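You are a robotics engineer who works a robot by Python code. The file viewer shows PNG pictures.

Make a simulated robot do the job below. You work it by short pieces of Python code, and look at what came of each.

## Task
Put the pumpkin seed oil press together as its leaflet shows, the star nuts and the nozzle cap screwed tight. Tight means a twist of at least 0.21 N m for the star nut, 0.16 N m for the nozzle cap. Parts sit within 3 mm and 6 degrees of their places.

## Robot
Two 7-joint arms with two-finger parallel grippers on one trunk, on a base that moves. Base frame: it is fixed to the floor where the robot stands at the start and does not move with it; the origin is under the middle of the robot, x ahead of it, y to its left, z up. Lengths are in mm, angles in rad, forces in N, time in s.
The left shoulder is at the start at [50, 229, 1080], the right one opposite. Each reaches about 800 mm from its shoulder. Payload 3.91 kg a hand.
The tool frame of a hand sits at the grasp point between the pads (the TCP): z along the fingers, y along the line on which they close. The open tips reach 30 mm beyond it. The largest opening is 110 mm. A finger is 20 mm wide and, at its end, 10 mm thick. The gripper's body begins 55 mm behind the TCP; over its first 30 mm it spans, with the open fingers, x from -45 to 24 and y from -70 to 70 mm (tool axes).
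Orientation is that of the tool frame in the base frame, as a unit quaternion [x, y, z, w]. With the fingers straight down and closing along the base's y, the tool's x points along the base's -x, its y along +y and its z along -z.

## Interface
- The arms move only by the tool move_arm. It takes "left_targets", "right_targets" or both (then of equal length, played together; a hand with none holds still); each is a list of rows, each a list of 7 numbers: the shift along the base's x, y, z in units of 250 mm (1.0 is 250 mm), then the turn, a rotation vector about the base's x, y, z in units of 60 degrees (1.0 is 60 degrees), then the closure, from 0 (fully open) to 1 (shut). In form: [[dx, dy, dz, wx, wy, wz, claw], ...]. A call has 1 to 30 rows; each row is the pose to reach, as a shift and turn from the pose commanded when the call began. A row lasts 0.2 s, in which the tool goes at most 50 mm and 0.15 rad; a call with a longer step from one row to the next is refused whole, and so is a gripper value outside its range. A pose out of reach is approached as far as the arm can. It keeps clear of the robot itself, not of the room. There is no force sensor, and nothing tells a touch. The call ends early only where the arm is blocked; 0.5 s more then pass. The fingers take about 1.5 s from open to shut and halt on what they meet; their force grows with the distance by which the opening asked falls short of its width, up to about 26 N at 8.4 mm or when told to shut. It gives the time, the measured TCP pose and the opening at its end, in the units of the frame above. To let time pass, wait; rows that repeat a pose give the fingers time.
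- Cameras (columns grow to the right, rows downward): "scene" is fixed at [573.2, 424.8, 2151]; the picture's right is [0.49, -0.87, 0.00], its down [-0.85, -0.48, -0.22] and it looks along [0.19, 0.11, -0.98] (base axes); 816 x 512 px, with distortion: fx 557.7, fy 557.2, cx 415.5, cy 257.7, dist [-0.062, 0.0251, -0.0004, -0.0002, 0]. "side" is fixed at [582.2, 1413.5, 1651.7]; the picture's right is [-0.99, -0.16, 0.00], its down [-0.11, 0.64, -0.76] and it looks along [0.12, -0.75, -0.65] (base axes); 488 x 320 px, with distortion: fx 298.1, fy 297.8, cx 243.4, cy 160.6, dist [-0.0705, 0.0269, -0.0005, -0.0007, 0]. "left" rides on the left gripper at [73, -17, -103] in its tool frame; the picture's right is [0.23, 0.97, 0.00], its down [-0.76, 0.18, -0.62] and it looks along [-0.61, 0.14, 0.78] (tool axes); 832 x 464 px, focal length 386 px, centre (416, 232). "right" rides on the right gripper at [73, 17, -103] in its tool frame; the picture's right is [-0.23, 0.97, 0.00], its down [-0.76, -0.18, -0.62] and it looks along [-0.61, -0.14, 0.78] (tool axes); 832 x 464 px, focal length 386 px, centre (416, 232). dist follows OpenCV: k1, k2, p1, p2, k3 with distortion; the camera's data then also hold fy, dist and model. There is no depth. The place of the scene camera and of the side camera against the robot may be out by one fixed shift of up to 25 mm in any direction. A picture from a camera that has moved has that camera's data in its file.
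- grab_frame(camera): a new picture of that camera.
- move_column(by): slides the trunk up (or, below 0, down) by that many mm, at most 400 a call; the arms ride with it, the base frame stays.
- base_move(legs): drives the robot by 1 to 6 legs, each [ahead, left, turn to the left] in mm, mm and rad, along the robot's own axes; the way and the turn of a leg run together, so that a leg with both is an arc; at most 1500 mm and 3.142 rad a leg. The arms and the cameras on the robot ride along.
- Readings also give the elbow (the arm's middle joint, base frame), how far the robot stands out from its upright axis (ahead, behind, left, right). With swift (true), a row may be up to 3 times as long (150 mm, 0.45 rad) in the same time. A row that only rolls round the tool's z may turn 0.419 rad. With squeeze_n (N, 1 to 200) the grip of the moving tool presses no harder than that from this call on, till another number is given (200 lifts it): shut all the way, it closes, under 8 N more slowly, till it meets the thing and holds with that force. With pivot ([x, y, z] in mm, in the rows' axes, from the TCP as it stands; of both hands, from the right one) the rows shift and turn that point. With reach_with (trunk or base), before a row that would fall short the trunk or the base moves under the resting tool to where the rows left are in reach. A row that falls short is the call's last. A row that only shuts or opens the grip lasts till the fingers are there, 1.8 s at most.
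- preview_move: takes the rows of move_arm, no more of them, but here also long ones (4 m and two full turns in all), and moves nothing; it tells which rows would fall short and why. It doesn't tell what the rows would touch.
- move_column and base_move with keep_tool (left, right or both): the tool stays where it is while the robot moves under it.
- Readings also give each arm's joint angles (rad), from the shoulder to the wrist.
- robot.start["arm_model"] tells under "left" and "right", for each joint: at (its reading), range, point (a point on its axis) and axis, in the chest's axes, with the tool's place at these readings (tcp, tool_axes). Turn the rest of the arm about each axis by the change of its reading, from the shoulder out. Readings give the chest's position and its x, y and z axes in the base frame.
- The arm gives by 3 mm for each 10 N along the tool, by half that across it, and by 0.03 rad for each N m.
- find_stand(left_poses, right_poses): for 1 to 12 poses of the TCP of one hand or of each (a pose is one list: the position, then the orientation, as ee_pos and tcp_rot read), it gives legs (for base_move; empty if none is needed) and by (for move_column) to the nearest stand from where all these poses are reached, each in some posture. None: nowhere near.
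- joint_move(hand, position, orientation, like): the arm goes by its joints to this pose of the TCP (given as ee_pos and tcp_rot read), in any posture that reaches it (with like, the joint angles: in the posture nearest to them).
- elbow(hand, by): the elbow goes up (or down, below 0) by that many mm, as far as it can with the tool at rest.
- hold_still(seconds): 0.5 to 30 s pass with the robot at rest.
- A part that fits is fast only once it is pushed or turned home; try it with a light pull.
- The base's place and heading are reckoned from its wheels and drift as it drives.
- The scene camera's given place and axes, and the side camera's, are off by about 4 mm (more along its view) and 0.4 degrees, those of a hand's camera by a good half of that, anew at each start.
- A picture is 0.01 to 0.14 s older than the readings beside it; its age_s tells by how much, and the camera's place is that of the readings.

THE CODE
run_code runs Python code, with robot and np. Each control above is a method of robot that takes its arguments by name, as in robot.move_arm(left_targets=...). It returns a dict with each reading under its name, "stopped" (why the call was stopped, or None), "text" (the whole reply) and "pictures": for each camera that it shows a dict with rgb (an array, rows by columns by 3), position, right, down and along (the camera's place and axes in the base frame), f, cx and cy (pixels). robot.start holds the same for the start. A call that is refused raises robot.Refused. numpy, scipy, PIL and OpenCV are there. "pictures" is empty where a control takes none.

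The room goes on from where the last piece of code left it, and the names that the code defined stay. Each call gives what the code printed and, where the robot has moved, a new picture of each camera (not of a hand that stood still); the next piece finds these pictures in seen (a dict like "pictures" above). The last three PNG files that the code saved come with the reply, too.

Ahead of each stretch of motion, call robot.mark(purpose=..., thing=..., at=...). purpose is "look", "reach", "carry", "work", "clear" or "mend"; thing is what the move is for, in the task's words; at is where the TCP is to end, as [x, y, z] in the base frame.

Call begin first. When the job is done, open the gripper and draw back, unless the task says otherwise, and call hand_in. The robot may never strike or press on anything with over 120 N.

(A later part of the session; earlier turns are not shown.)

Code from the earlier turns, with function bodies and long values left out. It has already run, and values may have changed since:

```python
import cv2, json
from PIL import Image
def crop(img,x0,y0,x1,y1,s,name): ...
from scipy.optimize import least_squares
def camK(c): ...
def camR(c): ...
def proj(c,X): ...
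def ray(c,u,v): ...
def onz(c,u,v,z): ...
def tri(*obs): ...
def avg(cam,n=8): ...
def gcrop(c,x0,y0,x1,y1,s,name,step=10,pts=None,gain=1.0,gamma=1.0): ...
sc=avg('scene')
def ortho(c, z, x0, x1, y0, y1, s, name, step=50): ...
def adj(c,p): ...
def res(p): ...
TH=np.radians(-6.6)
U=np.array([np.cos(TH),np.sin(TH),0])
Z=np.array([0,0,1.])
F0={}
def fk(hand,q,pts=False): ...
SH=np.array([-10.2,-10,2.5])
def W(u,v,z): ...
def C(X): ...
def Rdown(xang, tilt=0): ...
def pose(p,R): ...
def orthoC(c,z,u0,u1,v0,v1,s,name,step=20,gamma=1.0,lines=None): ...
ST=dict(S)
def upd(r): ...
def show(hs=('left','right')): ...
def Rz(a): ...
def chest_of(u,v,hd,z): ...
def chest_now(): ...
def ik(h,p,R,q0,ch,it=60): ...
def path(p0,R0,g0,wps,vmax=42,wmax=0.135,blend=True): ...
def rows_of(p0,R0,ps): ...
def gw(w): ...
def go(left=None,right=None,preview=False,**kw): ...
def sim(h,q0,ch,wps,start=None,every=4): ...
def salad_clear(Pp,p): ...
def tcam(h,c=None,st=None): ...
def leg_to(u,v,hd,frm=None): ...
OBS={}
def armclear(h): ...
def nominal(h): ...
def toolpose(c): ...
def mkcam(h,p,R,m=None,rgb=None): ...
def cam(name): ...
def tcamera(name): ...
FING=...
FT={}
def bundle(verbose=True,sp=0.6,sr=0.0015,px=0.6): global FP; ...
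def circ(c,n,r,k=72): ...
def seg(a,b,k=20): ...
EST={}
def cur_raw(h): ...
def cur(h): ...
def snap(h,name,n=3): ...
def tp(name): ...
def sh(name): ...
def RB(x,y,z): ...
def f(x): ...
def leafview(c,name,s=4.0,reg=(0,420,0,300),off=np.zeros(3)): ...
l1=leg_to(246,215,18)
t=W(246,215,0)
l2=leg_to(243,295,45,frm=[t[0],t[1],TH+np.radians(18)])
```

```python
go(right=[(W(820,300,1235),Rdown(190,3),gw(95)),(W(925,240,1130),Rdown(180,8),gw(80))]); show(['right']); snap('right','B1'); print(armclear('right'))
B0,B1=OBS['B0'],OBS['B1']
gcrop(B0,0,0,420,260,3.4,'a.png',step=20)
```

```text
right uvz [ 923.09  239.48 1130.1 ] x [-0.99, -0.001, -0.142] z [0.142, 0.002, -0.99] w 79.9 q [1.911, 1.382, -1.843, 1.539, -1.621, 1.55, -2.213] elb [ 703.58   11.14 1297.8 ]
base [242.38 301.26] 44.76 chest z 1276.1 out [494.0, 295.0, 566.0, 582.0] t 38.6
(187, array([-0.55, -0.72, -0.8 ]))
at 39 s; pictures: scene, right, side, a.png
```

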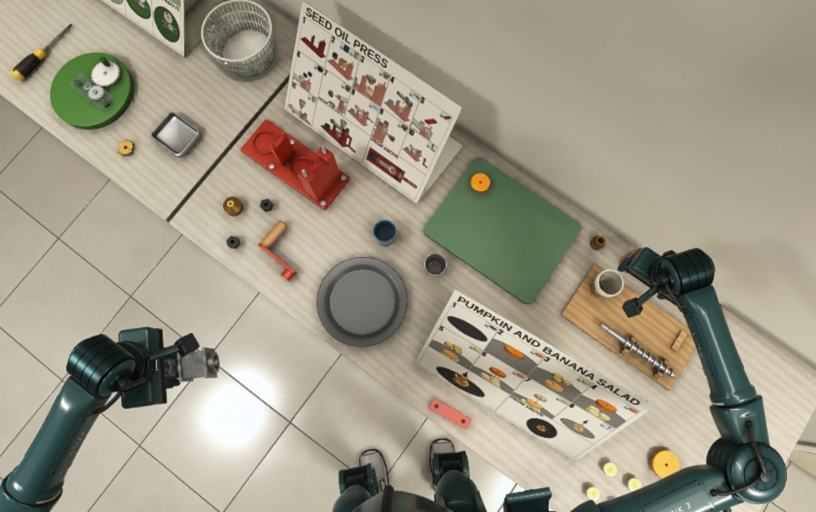

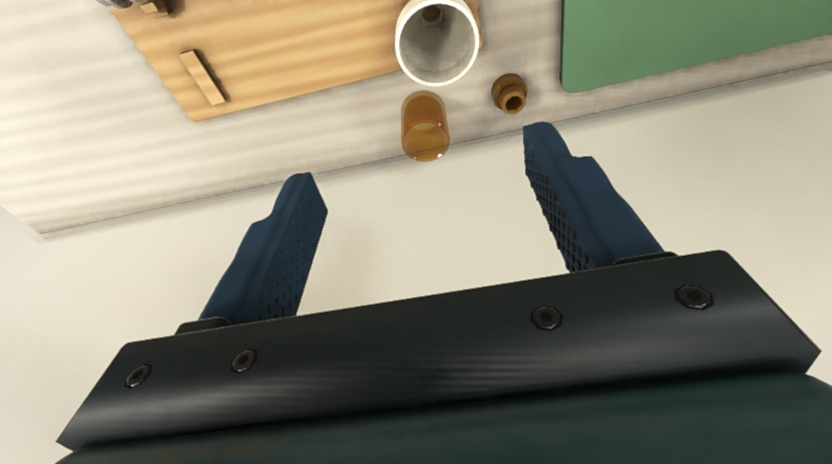

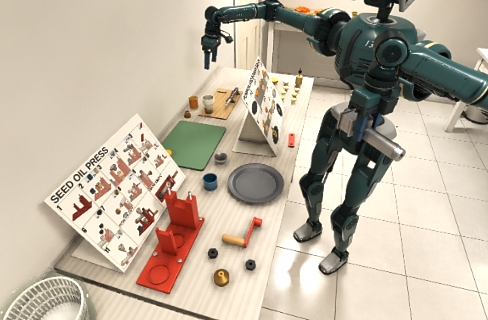

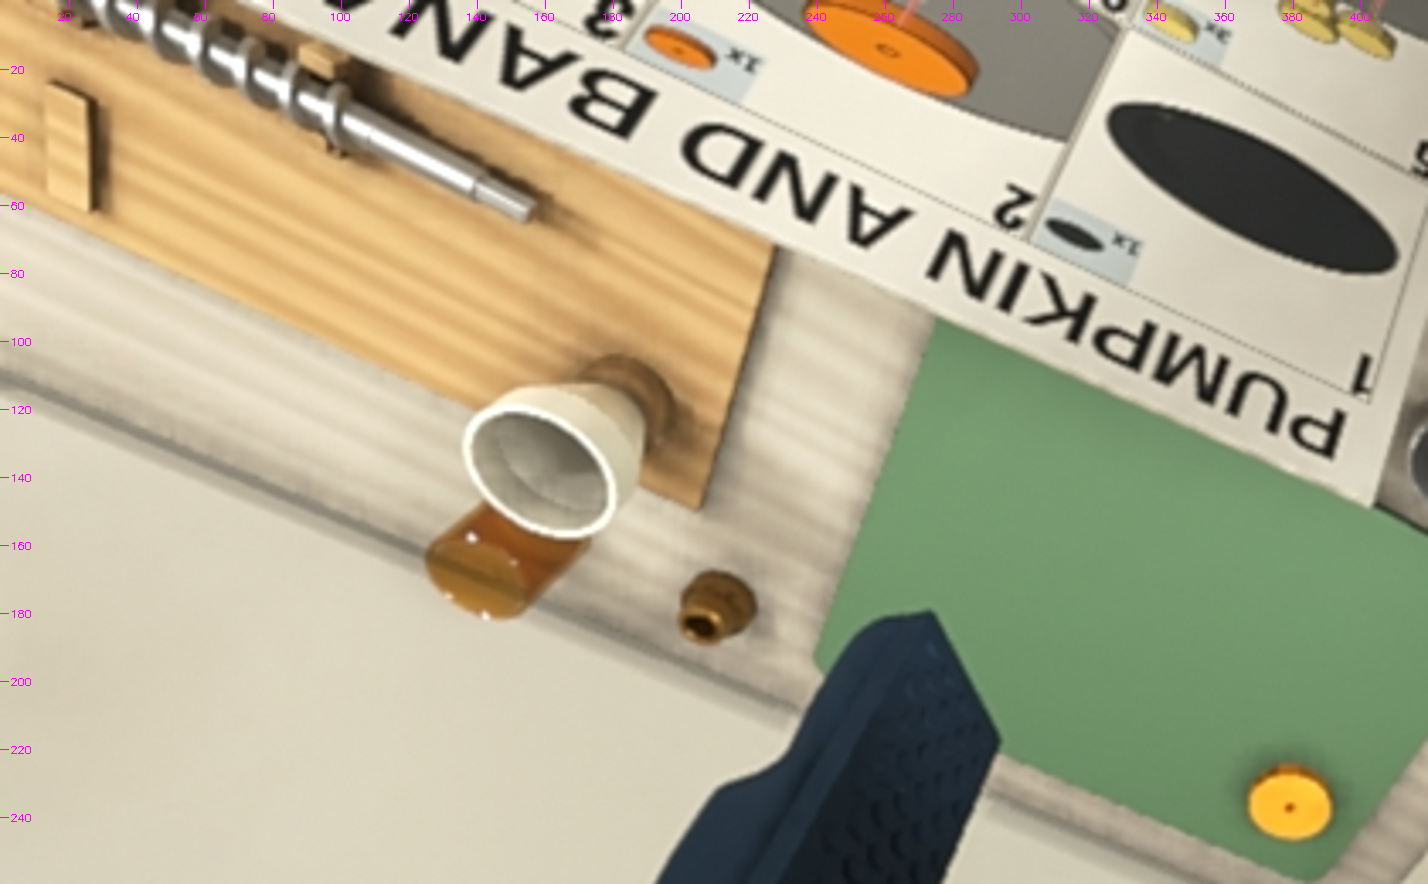

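```python
gcrop(B1,370,0,600,180,6,'a.png')
b0,b1=cam('B0'),cam('B1')
for k,a,b in [('glass',(140.3,169),(426.5,141.5)),('bush',(206,183.5),(513,103.5)),('hop',(158.5,138.3),(437,42))]:
    X,e=tri((b0,*a),(b1,*b)); print(k,C(X),np.round(e,1), C(onz(b1,*b,{'glass':909,'bush':879,'hop':940}[k])))
for p in[(200,196),(400,152),(700,90)]: print(C(onz(b1,*p,849)))
```

```text
glass [1040.92  229.46  906.41] [1.6 1.6] [1040.85  230.53  909.  ]
bush [1040.68  317.48  874.44] [1.4 1.4] [1039.39  317.42  879.  ]
hop [943.82 256.5  938.43] [0.3 0.3] [943.43 256.68 940.  ]
[1087.83  -63.24  849.  ]
[1086.33  193.28  849.  ]
[1089.21  513.24  849.  ]
at 39 s; pictures: a.png
```

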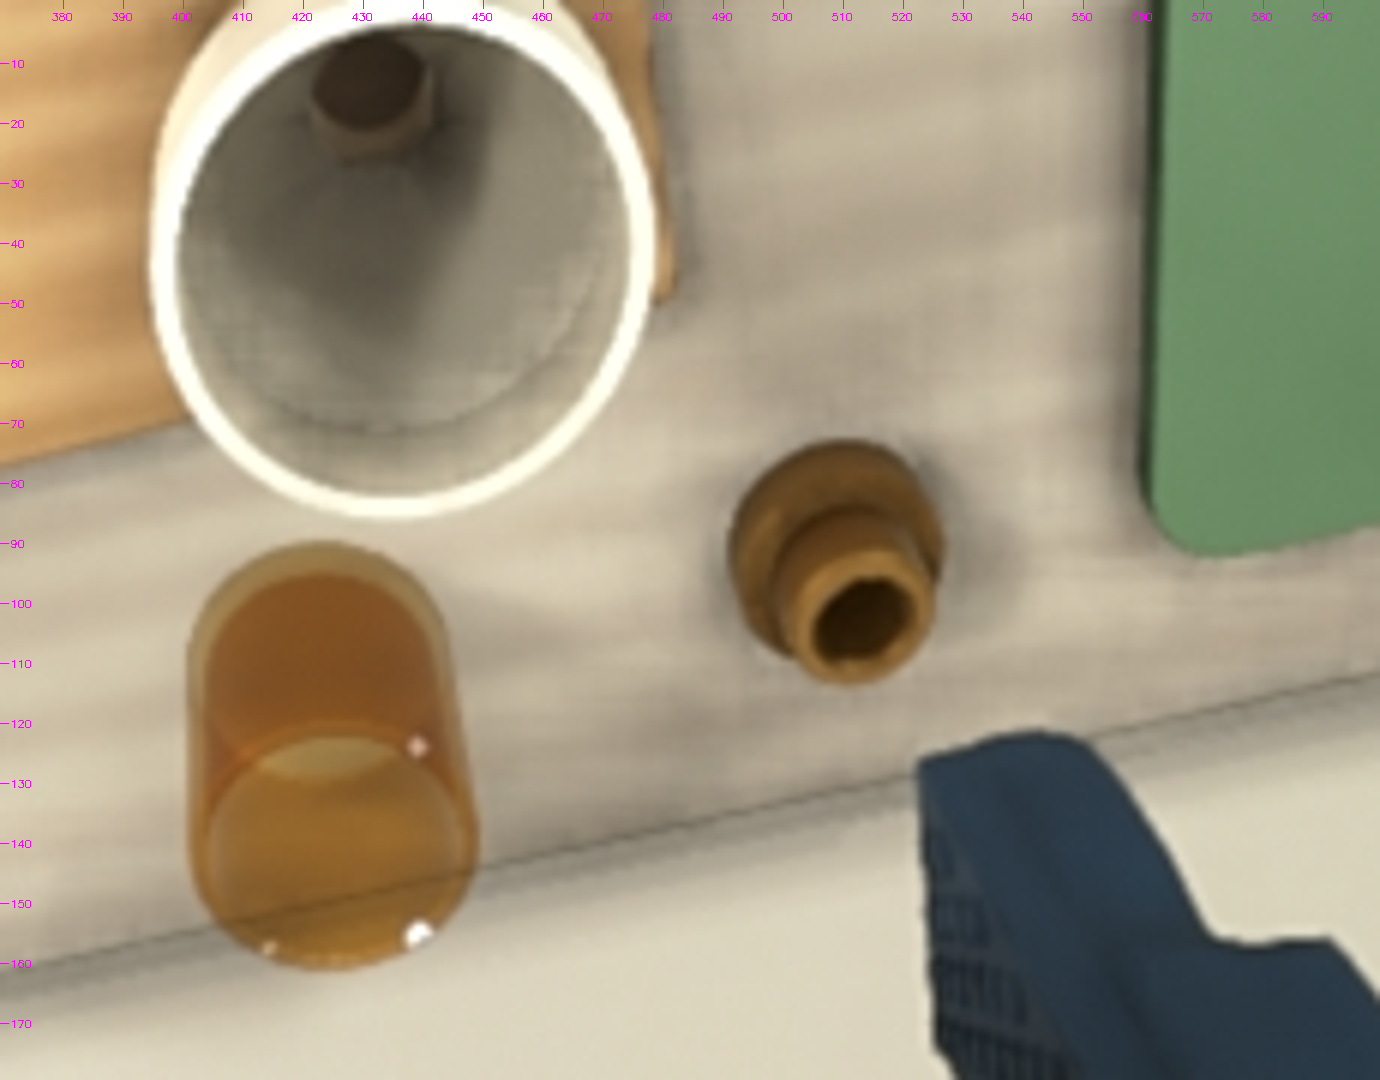

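```python
Rg=Rdown(180,12)
go(right=[(W(1010,230,1020),Rg,gw(74)),(W(1031,229,965),Rg,gw(70),30)]); show(['right']); snap('right','B2'); sh('B2'); print(armclear('right'))
gcrop(OBS['B2'],270,0,660,260,3.6,'a.png')
```

```text
right uvz [1032.31  229.97  964.5 ] x [-0.978, -0.001, -0.207] z [0.207, 0.0, -0.978] w 70.7 q [1.484, 1.058, -1.951, 0.848, -1.41, 1.025, -2.56] elb [ 739.58  100.27 1255.6 ]
base [242.38 301.26] 44.76 chest z 1275.8 out [562.0, 295.0, 566.0, 655.0] t 40.8
B2 fused [1032.73  229.69  964.98] x [-0.9782, -0.0012, -0.2078] z [0.2078, 0.0008, -0.9782] w 70.7
(131, array([-0.07, -0.2 ,  0.74]))
at 41 s; pictures: scene, right, side, a.png
```

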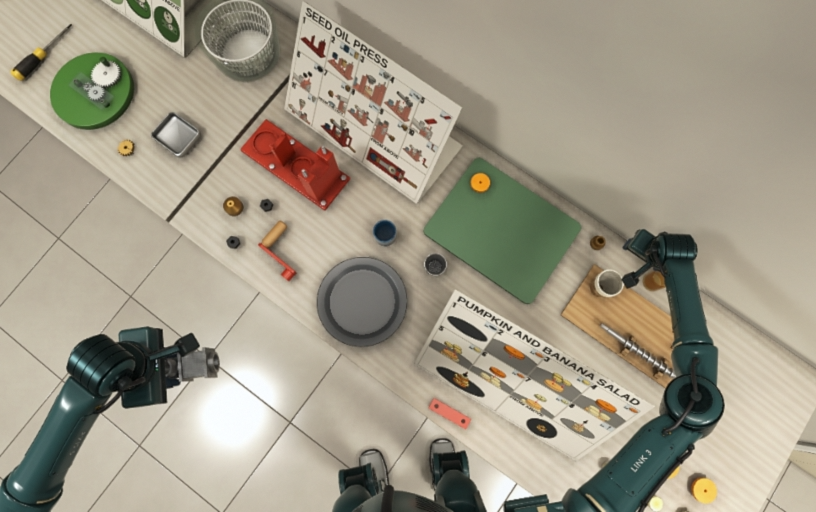

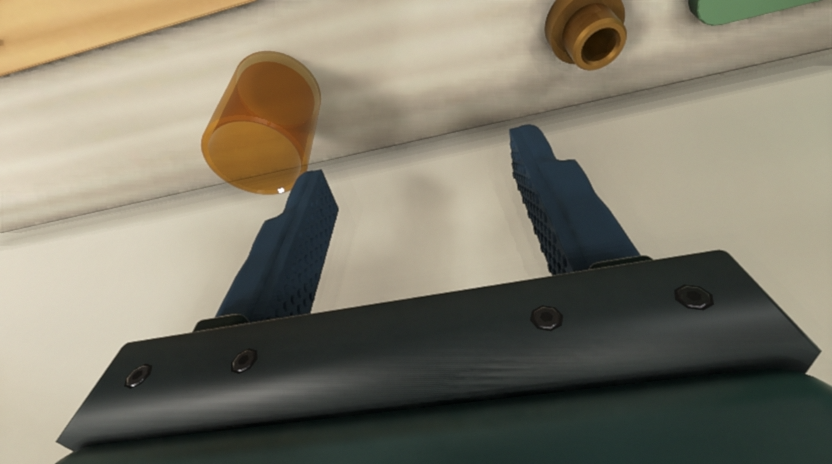

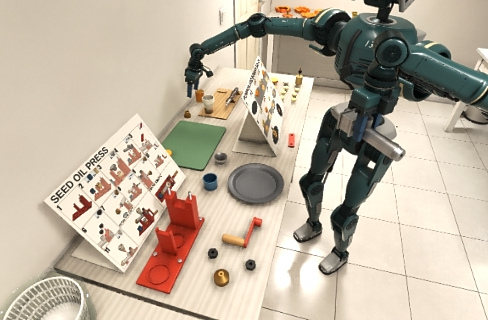

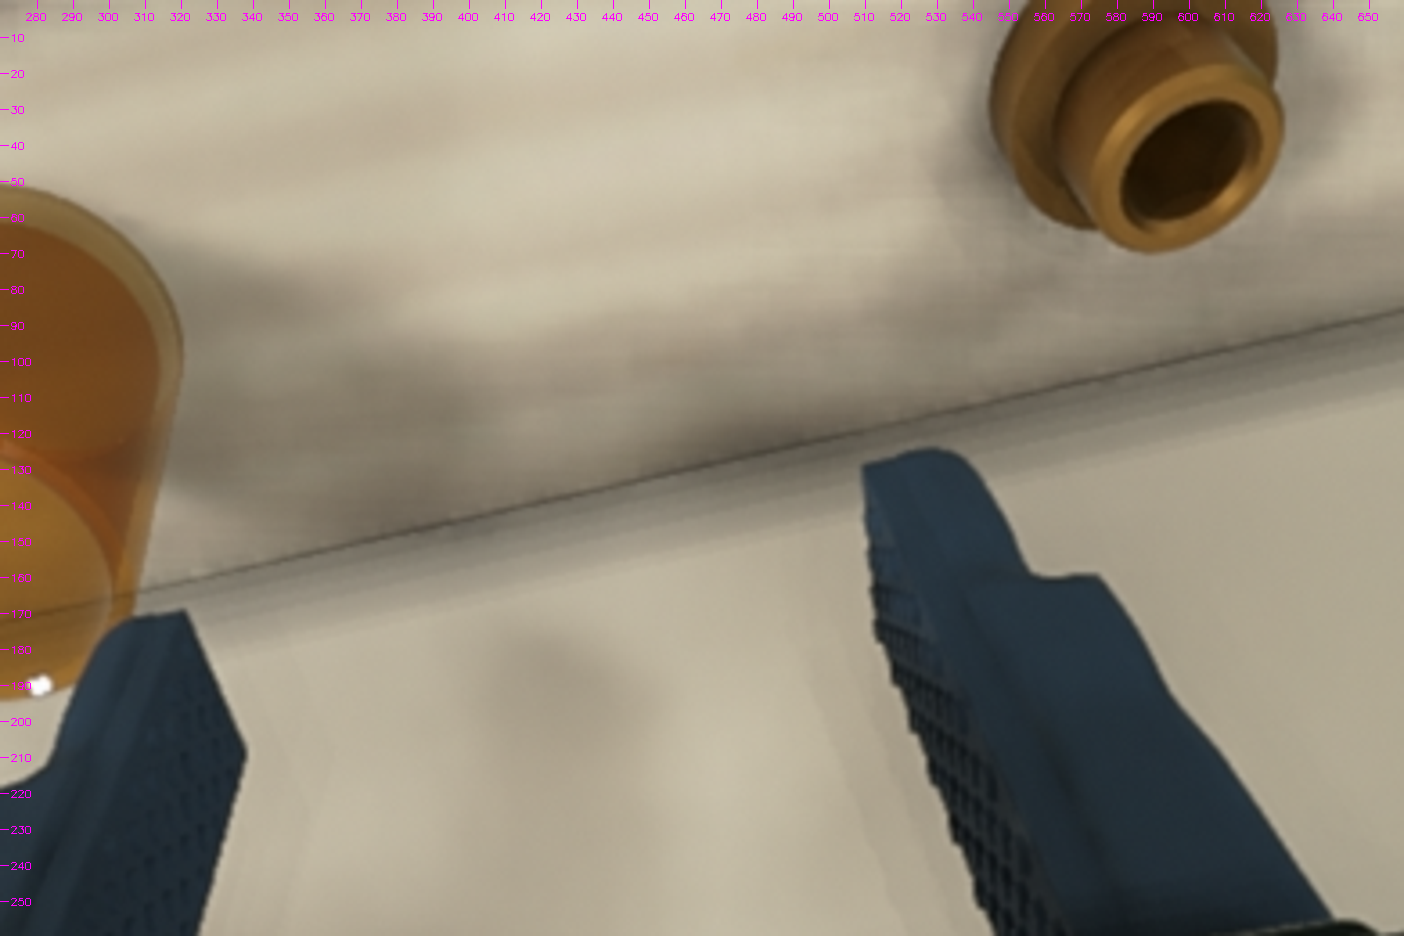

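```python
s1=avg('scene',4); s2=avg('side',4)
d=np.abs(s1['rgb'].astype(int)-sc['rgb']).sum(2).clip(0,255).astype(np.uint8)
Image.fromarray(d).resize((1224,768)).save('a.png')
snap('right','B2b')
print(np.abs(OBS['B2b']['rgb'].astype(int)-OBS['B2']['rgb'])[40:200,190:330].mean())
gcrop(OBS['B2b'],180,30,340,210,6,'b.png')
b2=cam('B2b'); print(C(onz(b2,254.5,156,908)), C(onz(b2,600,43.5,878)))
gcrop(s2,170,60,250,130,12,'c.png')
```

```text
2.1636309523809523
[1035.17  156.52  908.  ] [1037.49  316.89  878.  ]
at 41 s; pictures: a.png, b.png, c.png
```

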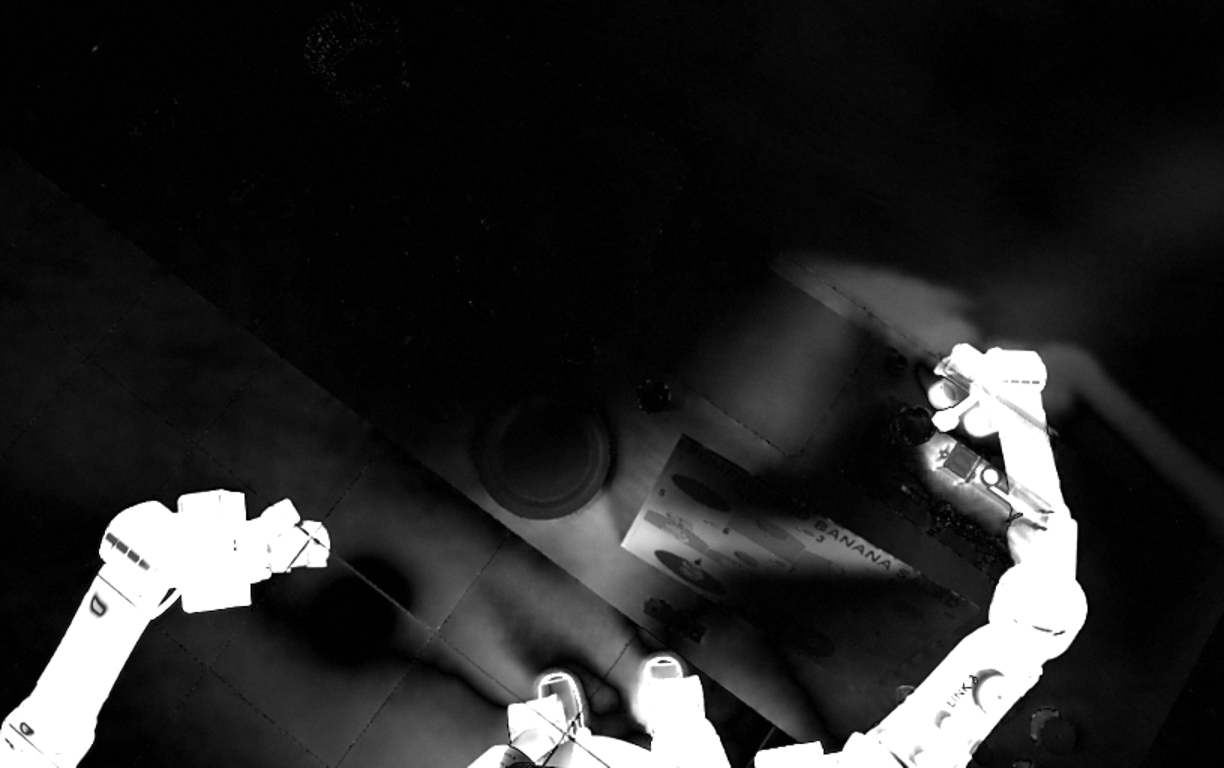

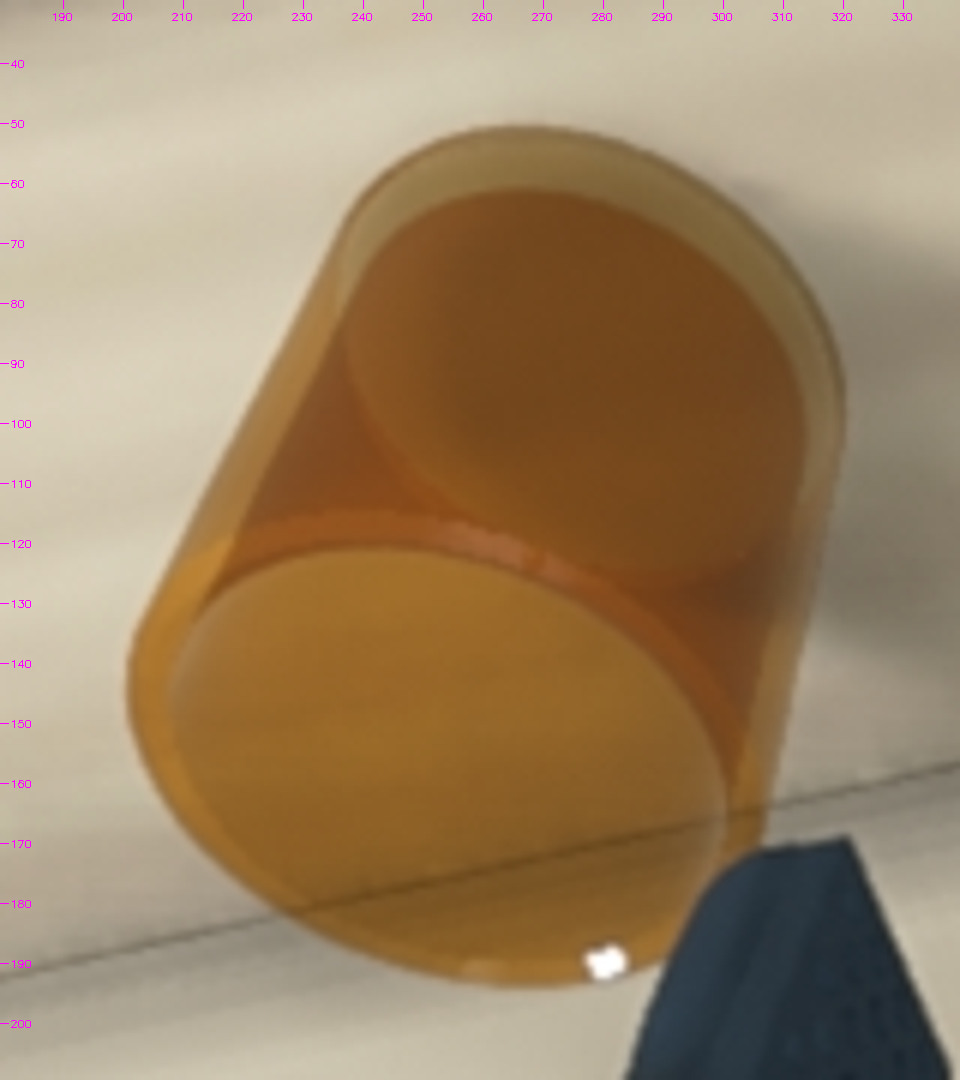

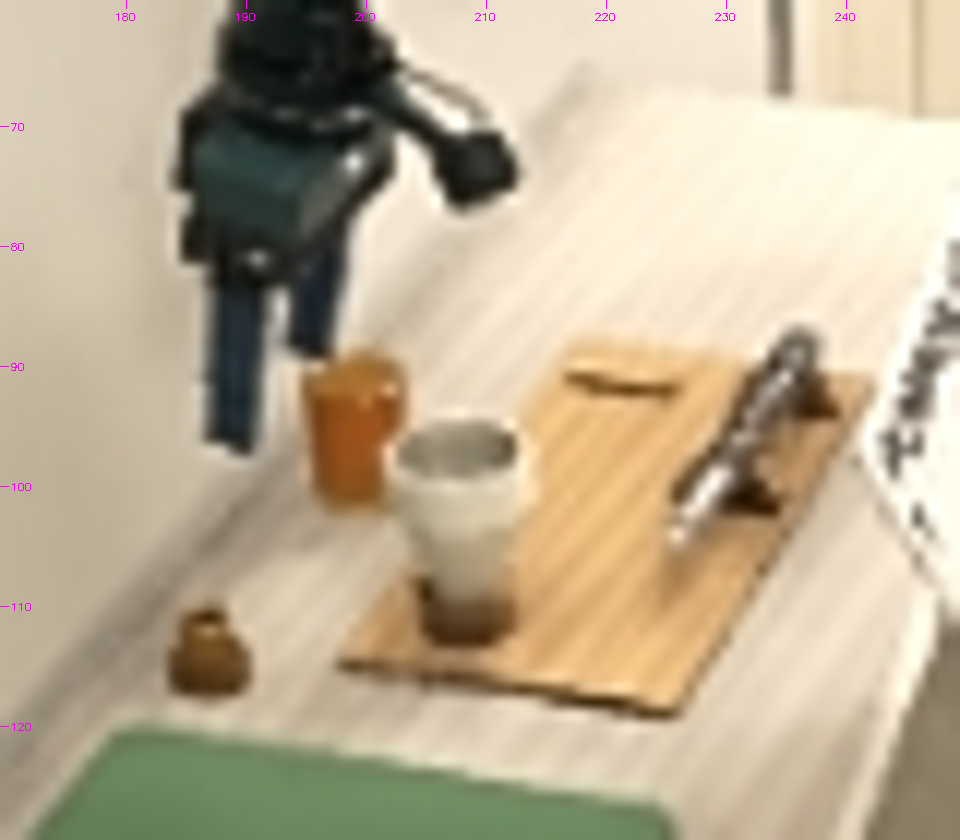

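```python
FING+=[('right',70.7,1,-1,(321.3,168.7)),('right',70.7,-1,-1,(338.5,209)),('right',70.7,1,1,(509.2,128.7)),('right',79.9,1,1,(522.5,126.3))]
FT.update({'B_bush':{'B0':(206,183.5),'B1':(513.2,102.7),'B2':(600,43.8)},
'B_hop':{'B0':(158.5,138.3),'B1':(436.7,42.5)},
'B_tray':{'B0':(205.5,149.5),'B1':(482,49)},
'B_glass':{'B0':(140.3,169),'B1':(425.3,140.5)},
'B_rest':{'B0':(26.5,61.5),'B1':(226,101)}})
bundle('B_',sp=0.9)
def fitcirc(c,pix,plane_z=None,n=Z,p0=None,r=None):
    # circle on a known plane from rim pixels
    X=np.array([ (lambda d: c['position']+d*((p0 if p0 is not None else np.array([0,0,plane_z]))-c['position'])@n/(d@n))(ray(c,*p)) if False else None for p in pix],dtype=object)
    o=np.array([0,0,plane_z],float) if p0 is None else np.array(p0,float)
    X=np.array([c['position']+ray(c,*p)*((o-c['position'])@n)/(ray(c,*p)@n) for p in pix])
    a=np.cross(n,[0.3,0.5,0.81]); a/=np.linalg.norm(a); b=np.cross(n,a); m=X.mean(0); Y=np.stack([(X-m)@a,(X-m)@b],1)
    s=least_squares(lambda x:np.linalg.norm(Y-x[:2],axis=1)-(x[2] if r is None else r),[0,0,np.linalg.norm(Y,axis=1).mean()])
    return m+s.x[0]*a+s.x[1]*b,s.x[2],np.abs(s.fun).max()
b2=cam('B2')
top=[(200.6,144),(210,167.5),(230,183),(250,191.5),(270,194),(290,189.5),(306.8,165),(300,143),(280,124.5),(260,117),(240,114.2),(220,117.5)]
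bot=[(237,65),(250,53.5),(266,50.2),(285,53.5),(300,62),(312,74.5),(320.5,97)]
for z in(904,908,912): x,r,e=fitcirc(b2,top,z); print(z,C(x),r,e)
for z in(845,849,853): x,r,e=fitcirc(b2,bot,z); print(z,C(x),r,e)
q=sim('right',ST['right_joint angles'],chest_now(),[(W(1028,157,958),Rg,0),(W(1036,157,909),None,0)],every=1)
```

```text
left [-1.36 -1.3   2.13] [ 0.12 -0.31  0.04]
right [-0.63 -0.52  1.71] [0.08 0.02 0.01]
finger [-0.55  0.44 -0.95] cost 11.0
A0 [ 0.15 -0.24  0.04] [-0.34 -0.51 -0.23]
A1 [-0.2  -0.04 -0.26] [ 0.03  0.26 -0.19]
A2 [0.04 0.27 0.22] [0.07 0.19 0.18]
B0 [0.14 0.06 0.09] [ 0.18 -0.45  0.21]
B1 [-0.46 -0.05 -0.28] [-0.23  0.58  0.  ]
B2 [ 0.31 -0.02  0.18] [ 0.04 -0.08 -0.07]
B_bush [1038.87  317.26  876.74] {'B0': 0.2, 'B1': 0.2, 'B2': 0.1}
B_hop [943.49 256.07 939.33] {'B0': 0.5, 'B1': 0.2}
B_tray [991.87 295.63 852.26] {'B0': 0.4, 'B1': 0.2}
B_glass [1039.4   229.04  907.93] {'B0': 0.1, 'B1': 0.1}
B_rest [978.91  43.87 859.08] {'B0': 0.1, 'B1': 0.1}
904 [1039.54  153.82  904.  ] 23.429595629368226 0.39485929615378623
908 [1036.83  156.36  908.  ] 22.784159130024666 0.38398175074130947
912 [1034.12  158.9   912.  ] 22.13872263008312 0.37310418555787805
845 [1040.2   152.92  845.  ] 23.53511268910661 0.14953158964775426
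849 [1038.26  154.74  849.  ] 23.07409537282032 0.14660249619474897
853 [1036.32  156.57  853.  ] 22.613078065857508 0.14367339752882557
0 [1030.  193.  962.] [ 1.48  1.14 -1.95  0.88 -1.41  1.   -2.61] 0.0 0.0 elb [ 734.   80. 1255.] wr [ 991.  193. 1148.] salad 128
1 [1028.  157.  958.] [ 1.46  1.21 -1.95  0.9  -1.39  0.98 -2.67] 0.0 0.0 elb [ 726.   60. 1255.] wr [ 989.  157. 1144.] salad 126
2 [1032.  157.  934.] [ 1.38  1.15 -1.94  0.8  -1.32  0.94 -2.72] 0.0 0.0 elb [ 730.   75. 1242.] wr [ 993.  157. 1119.] salad 113
3 [1036.  157.  909.] [ 1.29  1.08 -1.93  0.69 -1.24  0.9  -2.79] 0.0 0.0 elb [ 733.   92. 1225.] wr [ 997.  157. 1095.] salad 98
at 41 s; pictures: none, as the robot has not moved
```

```python
EST['right']=(ST['time_s'],tp('B2'))
robot.mark(purpose='reach',thing='oil glass',at=[float(x) for x in W(1034.5,155.5,905)])
go(right=[(W(1028,156,952),Rg,gw(70),30)]); snap('right','B3'); sh('B3')
G0=W(1037.6,155.5,850)
gp=np.vstack([circ(G0,Z,22.9),circ(G0+Z*57,Z,22.9)])
c=cam('B3'); gcrop(c,270,0,600,260,3.6,'a.png',pts=proj(c,gp))
```

```text
B3 fused [1028.15  156.9   951.52] x [-0.9782, -0.0013, -0.2075] z [0.2075, -0.0002, -0.9782] w 70.7
at 42 s; pictures: scene, right, side, a.png
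```

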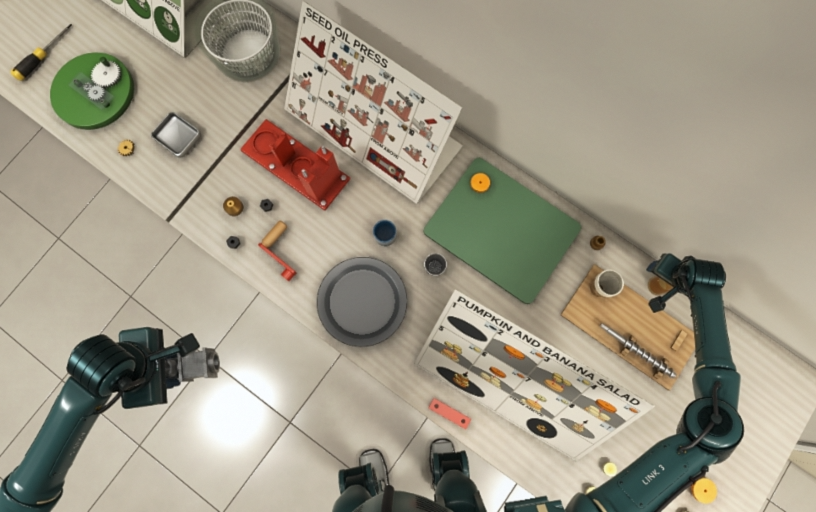

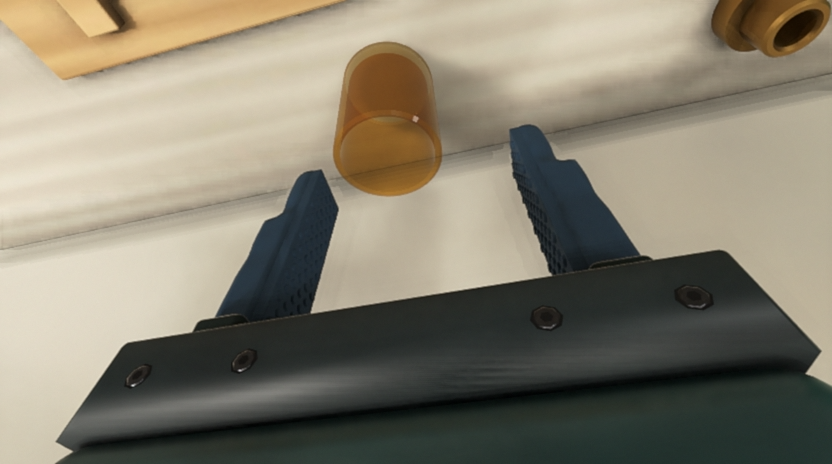

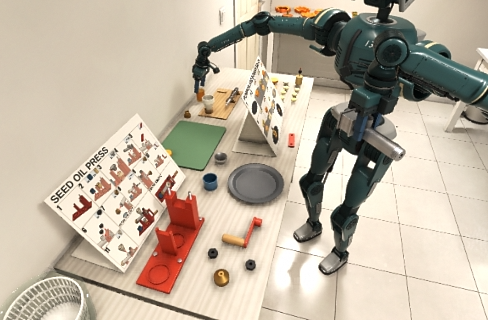

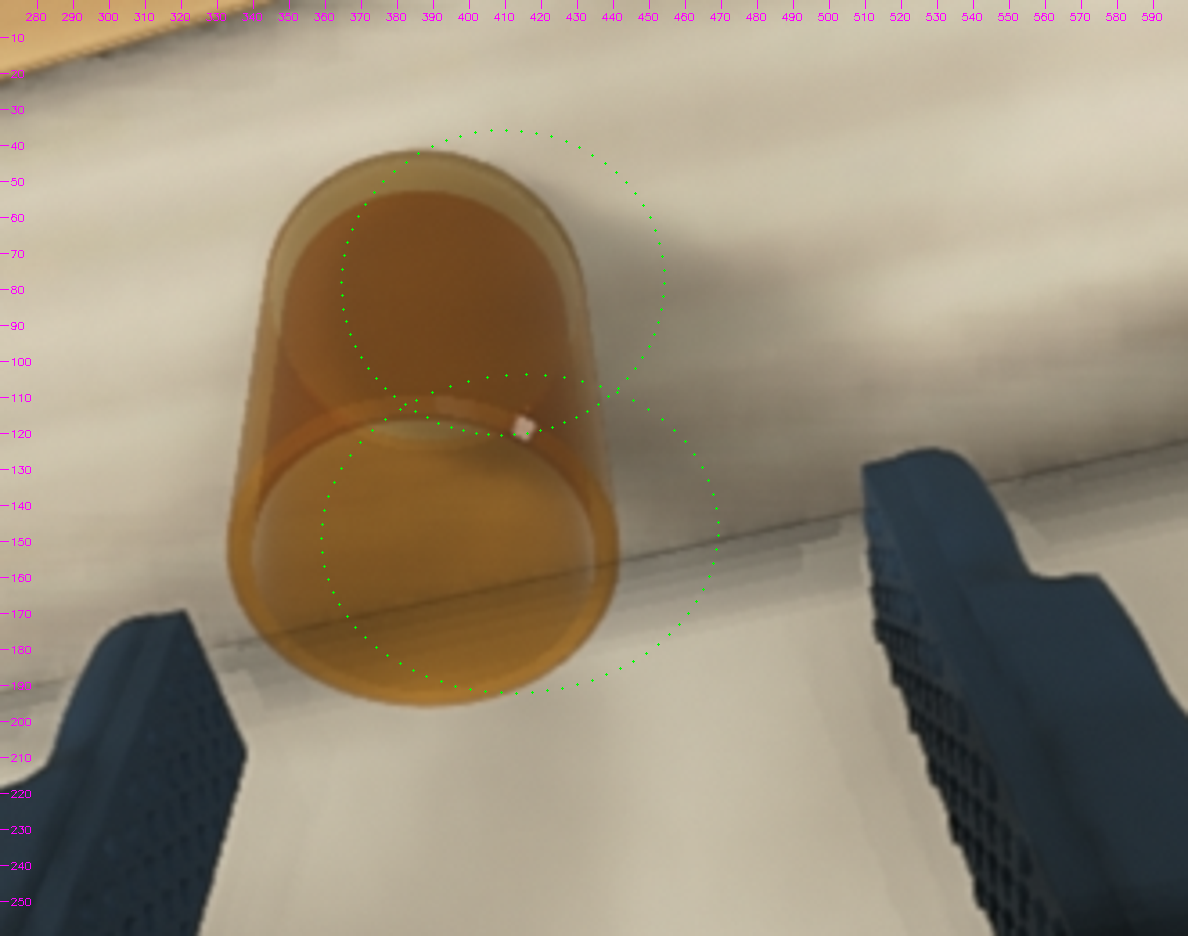

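```python
upd(robot.hold_still(seconds=0.5)); snap('right','B3b')
def edgefit(c,model,x0,search=4,it=4,verbose=False,chan=None):
    """model(x)->(pts Nx3, tangent Nx3); aligns to the strongest nearby edges"""
    img=cv2.GaussianBlur(c['rgb'].astype(np.float32),(0,0),0.7); x=np.array(x0,float)
    for k in range(it):
        Pm,T=model(x); uv=proj(c,Pm); t=proj(c,Pm+0.1*T)-uv; t/=np.linalg.norm(t,axis=1)[:,None]; n=np.stack([-t[:,1],t[:,0]],1)
        s=np.arange(-search,search+.01,0.25); g=(uv[:,None]+s[None,:,None]*n[:,None]).astype(np.float32)
        a=cv2.remap(img,(g+0.5*n[:,None])[...,0].astype(np.float32),(g+0.5*n[:,None])[...,1].astype(np.float32),cv2.INTER_CUBIC)
        b=cv2.remap(img,(g-0.5*n[:,None])[...,0].astype(np.float32),(g-0.5*n[:,None])[...,1].astype(np.float32),cv2.INTER_CUBIC)
        m=np.linalg.norm(a-b,axis=2)*np.exp(-0.5*(s/search)**2); j=m.argmax(1); ok=(m.max(1)>3)&(j>0)&(j<len(s)-1)
        tgt=uv+s[j][:,None]*n
        o=least_squares(lambda x:((proj(c,model(x)[0])-tgt)*n).sum(1)[ok],x,loss='cauchy',f_scale=0.5); x=o.x; search=max(2,search*0.7)
    return x,np.median(np.abs(o.fun)),ok.mean()
c=cam('B3b')
print(np.abs(OBS['B3b']['rgb'].astype(int)-OBS['B3']['rgb'])[40:200,320:450].mean())
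top=[(332.7,152),(345,178),(365,191),(388,195.7),(412,191),(432,177),(441.7,153),(387,109.3),(360,115),(415,114)]
x,r,e=fitcirc(c,top,907); print(C(x),r,e); G0=x-Z*57
gp=np.vstack([circ(G0,Z,22.9),circ(G0+Z*57,Z,22.9)])
gcrop(c,270,0,600,260,3.6,'a.png',pts=proj(c,gp))
```

```text
3.912179487179487
[1037.36  144.38  907.  ] 22.796788415657936 0.488907184384491
at 42 s; pictures: scene, side, a.png
```

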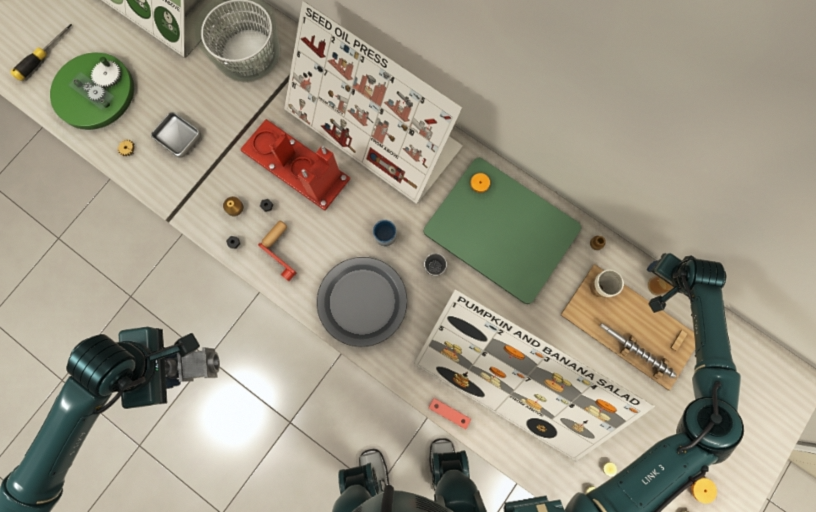

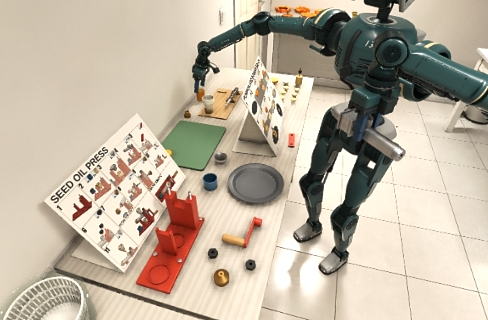

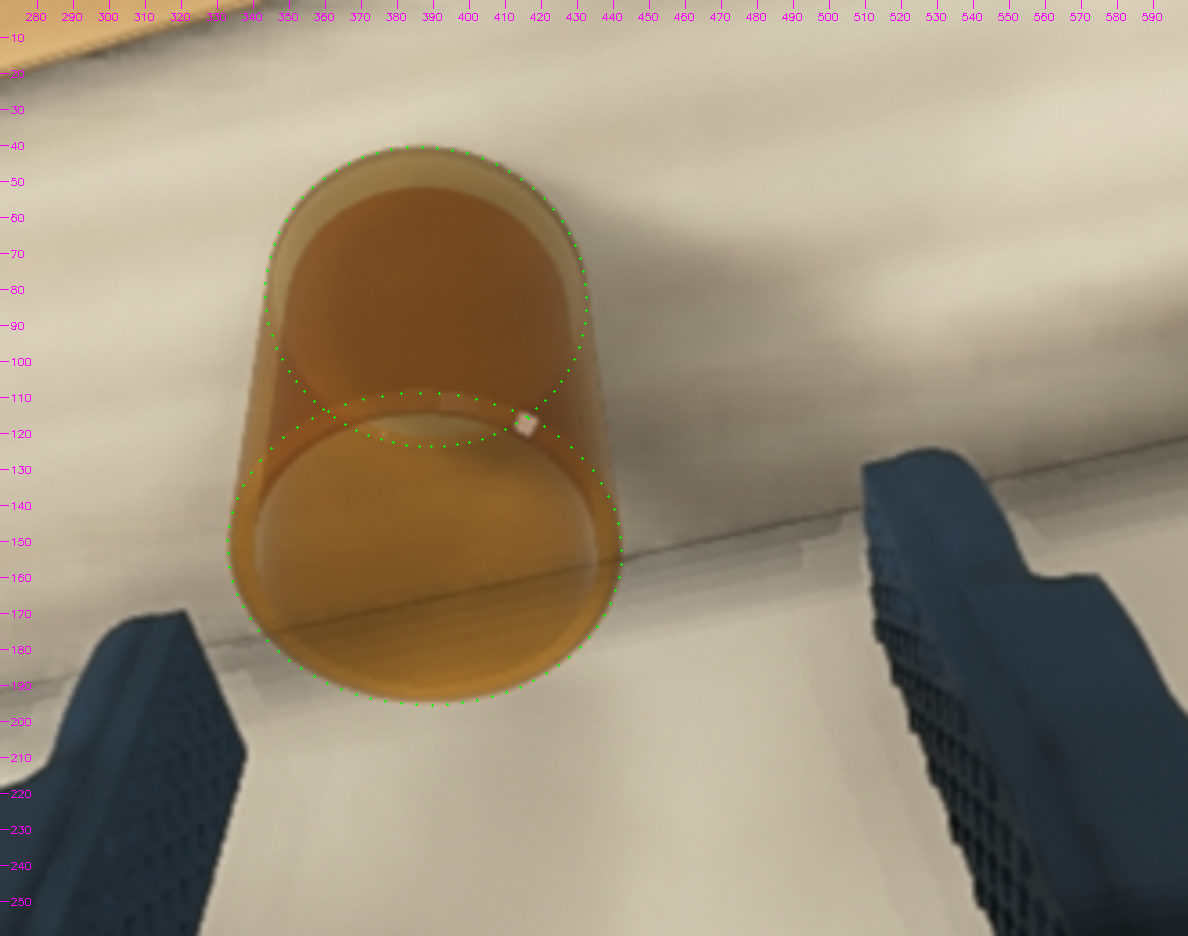

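```python
g=C(G0)
robot.mark(purpose='reach',thing='oil glass',at=[float(x) for x in W(g[0]-3,g[1],905)])
go(right=[(W(g[0]-6,g[1],940),Rg,gw(70),20),(W(g[0]-3,g[1],905),Rg,gw(66),20)]); snap('right','B4'); sh('B4'); print(armclear('right'))
c=cam('B4'); gcrop(c,270,0,600,300,3,'a.png',pts=proj(c,gp))
print(C(onz(c,416,232,907)))
```

```text
B4 fused [1033.94  142.35  905.63] x [-0.9785, 0.0011, -0.2061] z [0.2061, -0.0033, -0.9785] w 66.4
(95, array([-0.02, -0.51, -0.13]))
[1039.9   140.37  907.  ]
at 44 s; pictures: scene, right, side, a.png
```

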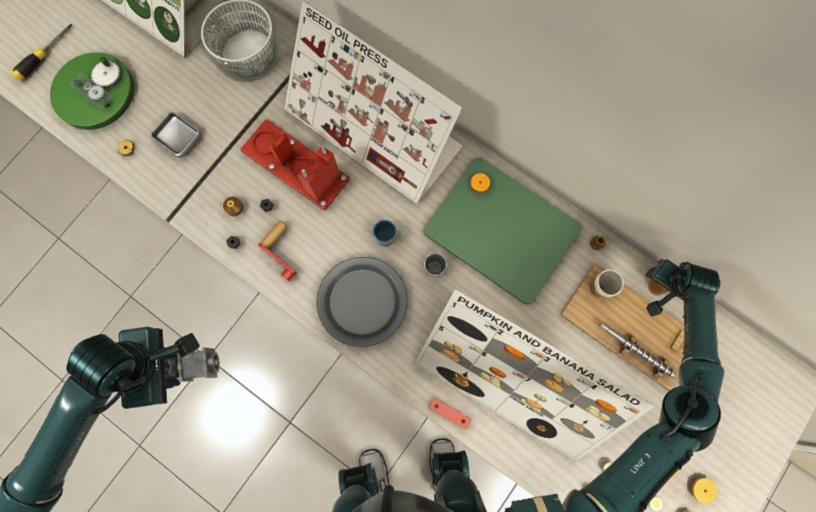

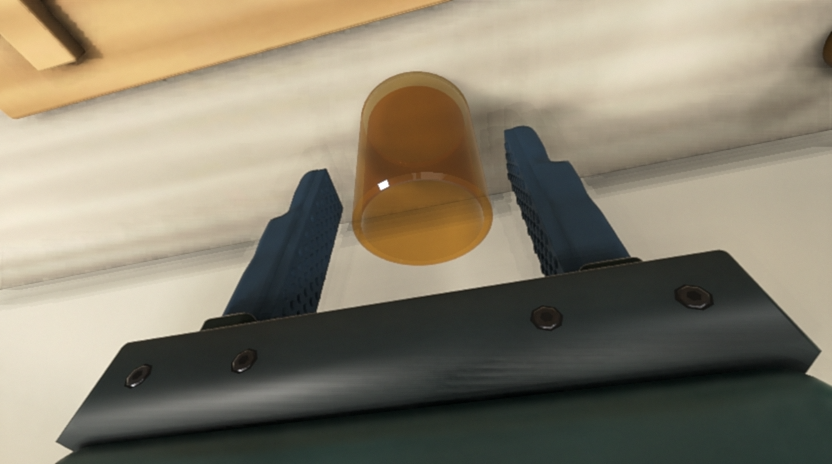

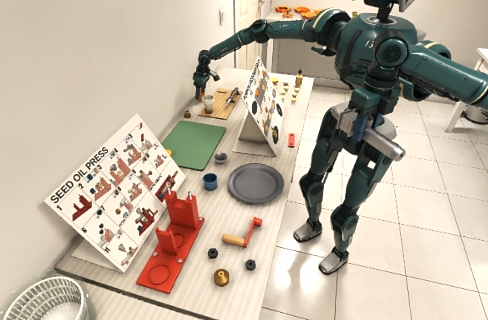

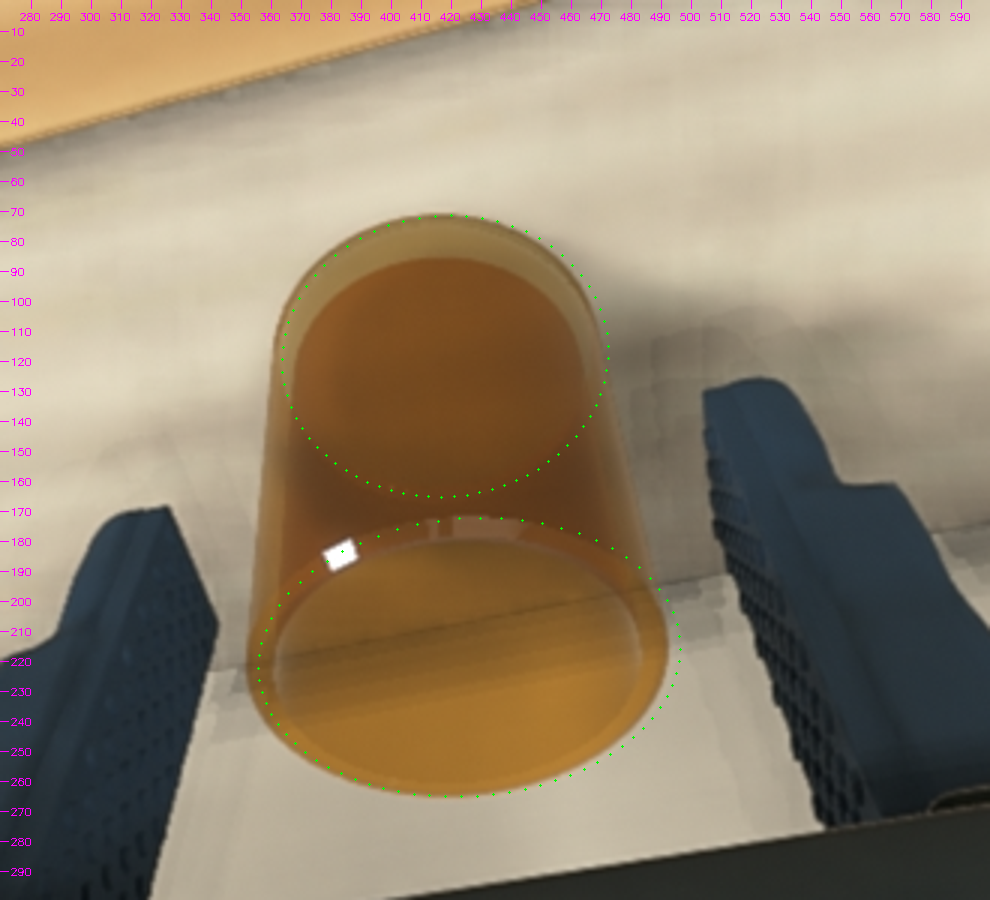

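```python
go(right=[(None,None,1)]); snap('right','B5'); sh('B5')
robot.mark(purpose='carry',thing='oil glass',at=[float(x) for x in W(767,1003,920)])
p,R=cur('right')
go(right=[(p+Z*20-U*2,None,1,12),(W(1000,165,1040),None,1),(W(900,250,1200),Rdown(160,12),1),(RB(440,-170,1240),Rdown(135,12),1)]); snap('right','B6'); show()
a=gcrop(OBS['B5'],300,30,560,300,2.6,'a.png'); b=gcrop(OBS['B6'],300,30,560,300,2.6,'a.png'); Image.fromarray(np.hstack([a,b])).save('a.png')
if ST['right_width']>40:
    upd(robot.base_move(legs=[leg_to(285,1000,0)])); show(); snap('right','P0'); snap('left','P0l')
```

```text
B5 fused [1033.7   142.37  905.43] x [-0.9784, -0.0013, -0.2068] z [0.2068, -0.0071, -0.9784] w 44.9
left uvz [ 298.54  810.38 1252.3 ] x [0.706, -0.708, -0.005] z [-0.006, 0.002, -1.0] w 33.7 q [2.037, 1.141, -1.604, 1.855, -1.271, 1.89, -0.812] elb [  18.95  783.67 1339.7 ]
right uvz [ 675.21  490.1  1238.02] x [-0.692, 0.69, -0.211] z [0.15, -0.148, -0.978] w 44.9 q [2.061, 0.599, -1.745, 1.716, -1.262, 1.808, -0.501] elb [ 717.    228.42 1402.2 ]
base [242.38 301.26] 44.76 chest z 1277.3 out [499.0, 295.0, 565.0, 452.0] t 49.4
STOPPED: stopped in leg 1: the robot was blocked (the scanner: something stands in the base's way); the commanded pose is now the measured one
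left uvz [ 640.9  1275.01 1250.7 ] x [0.037, -0.999, -0.006] z [-0.003, 0.005, -1.0] w 33.7 q [2.037, 1.141, -1.604, 1.855, -1.271, 1.89, -0.812] elb [ 413.62 1447.94 1341.2 ]
right uvz [ 699.9   785.15 1237.  ] x [-0.042, 0.976, -0.212] z [0.01, -0.212, -0.977] w 44.9 q [2.061, 0.599, -1.744, 1.717, -1.262, 1.808, -0.499] elb [ 551.8   561.64 1397.3 ]
base [252.69 940.38] 2.3 chest z 1276.6 out [499.0, 295.0, 566.0, 451.0] t 59.1
at 59 s; pictures: scene, right, left, side, a.png
```

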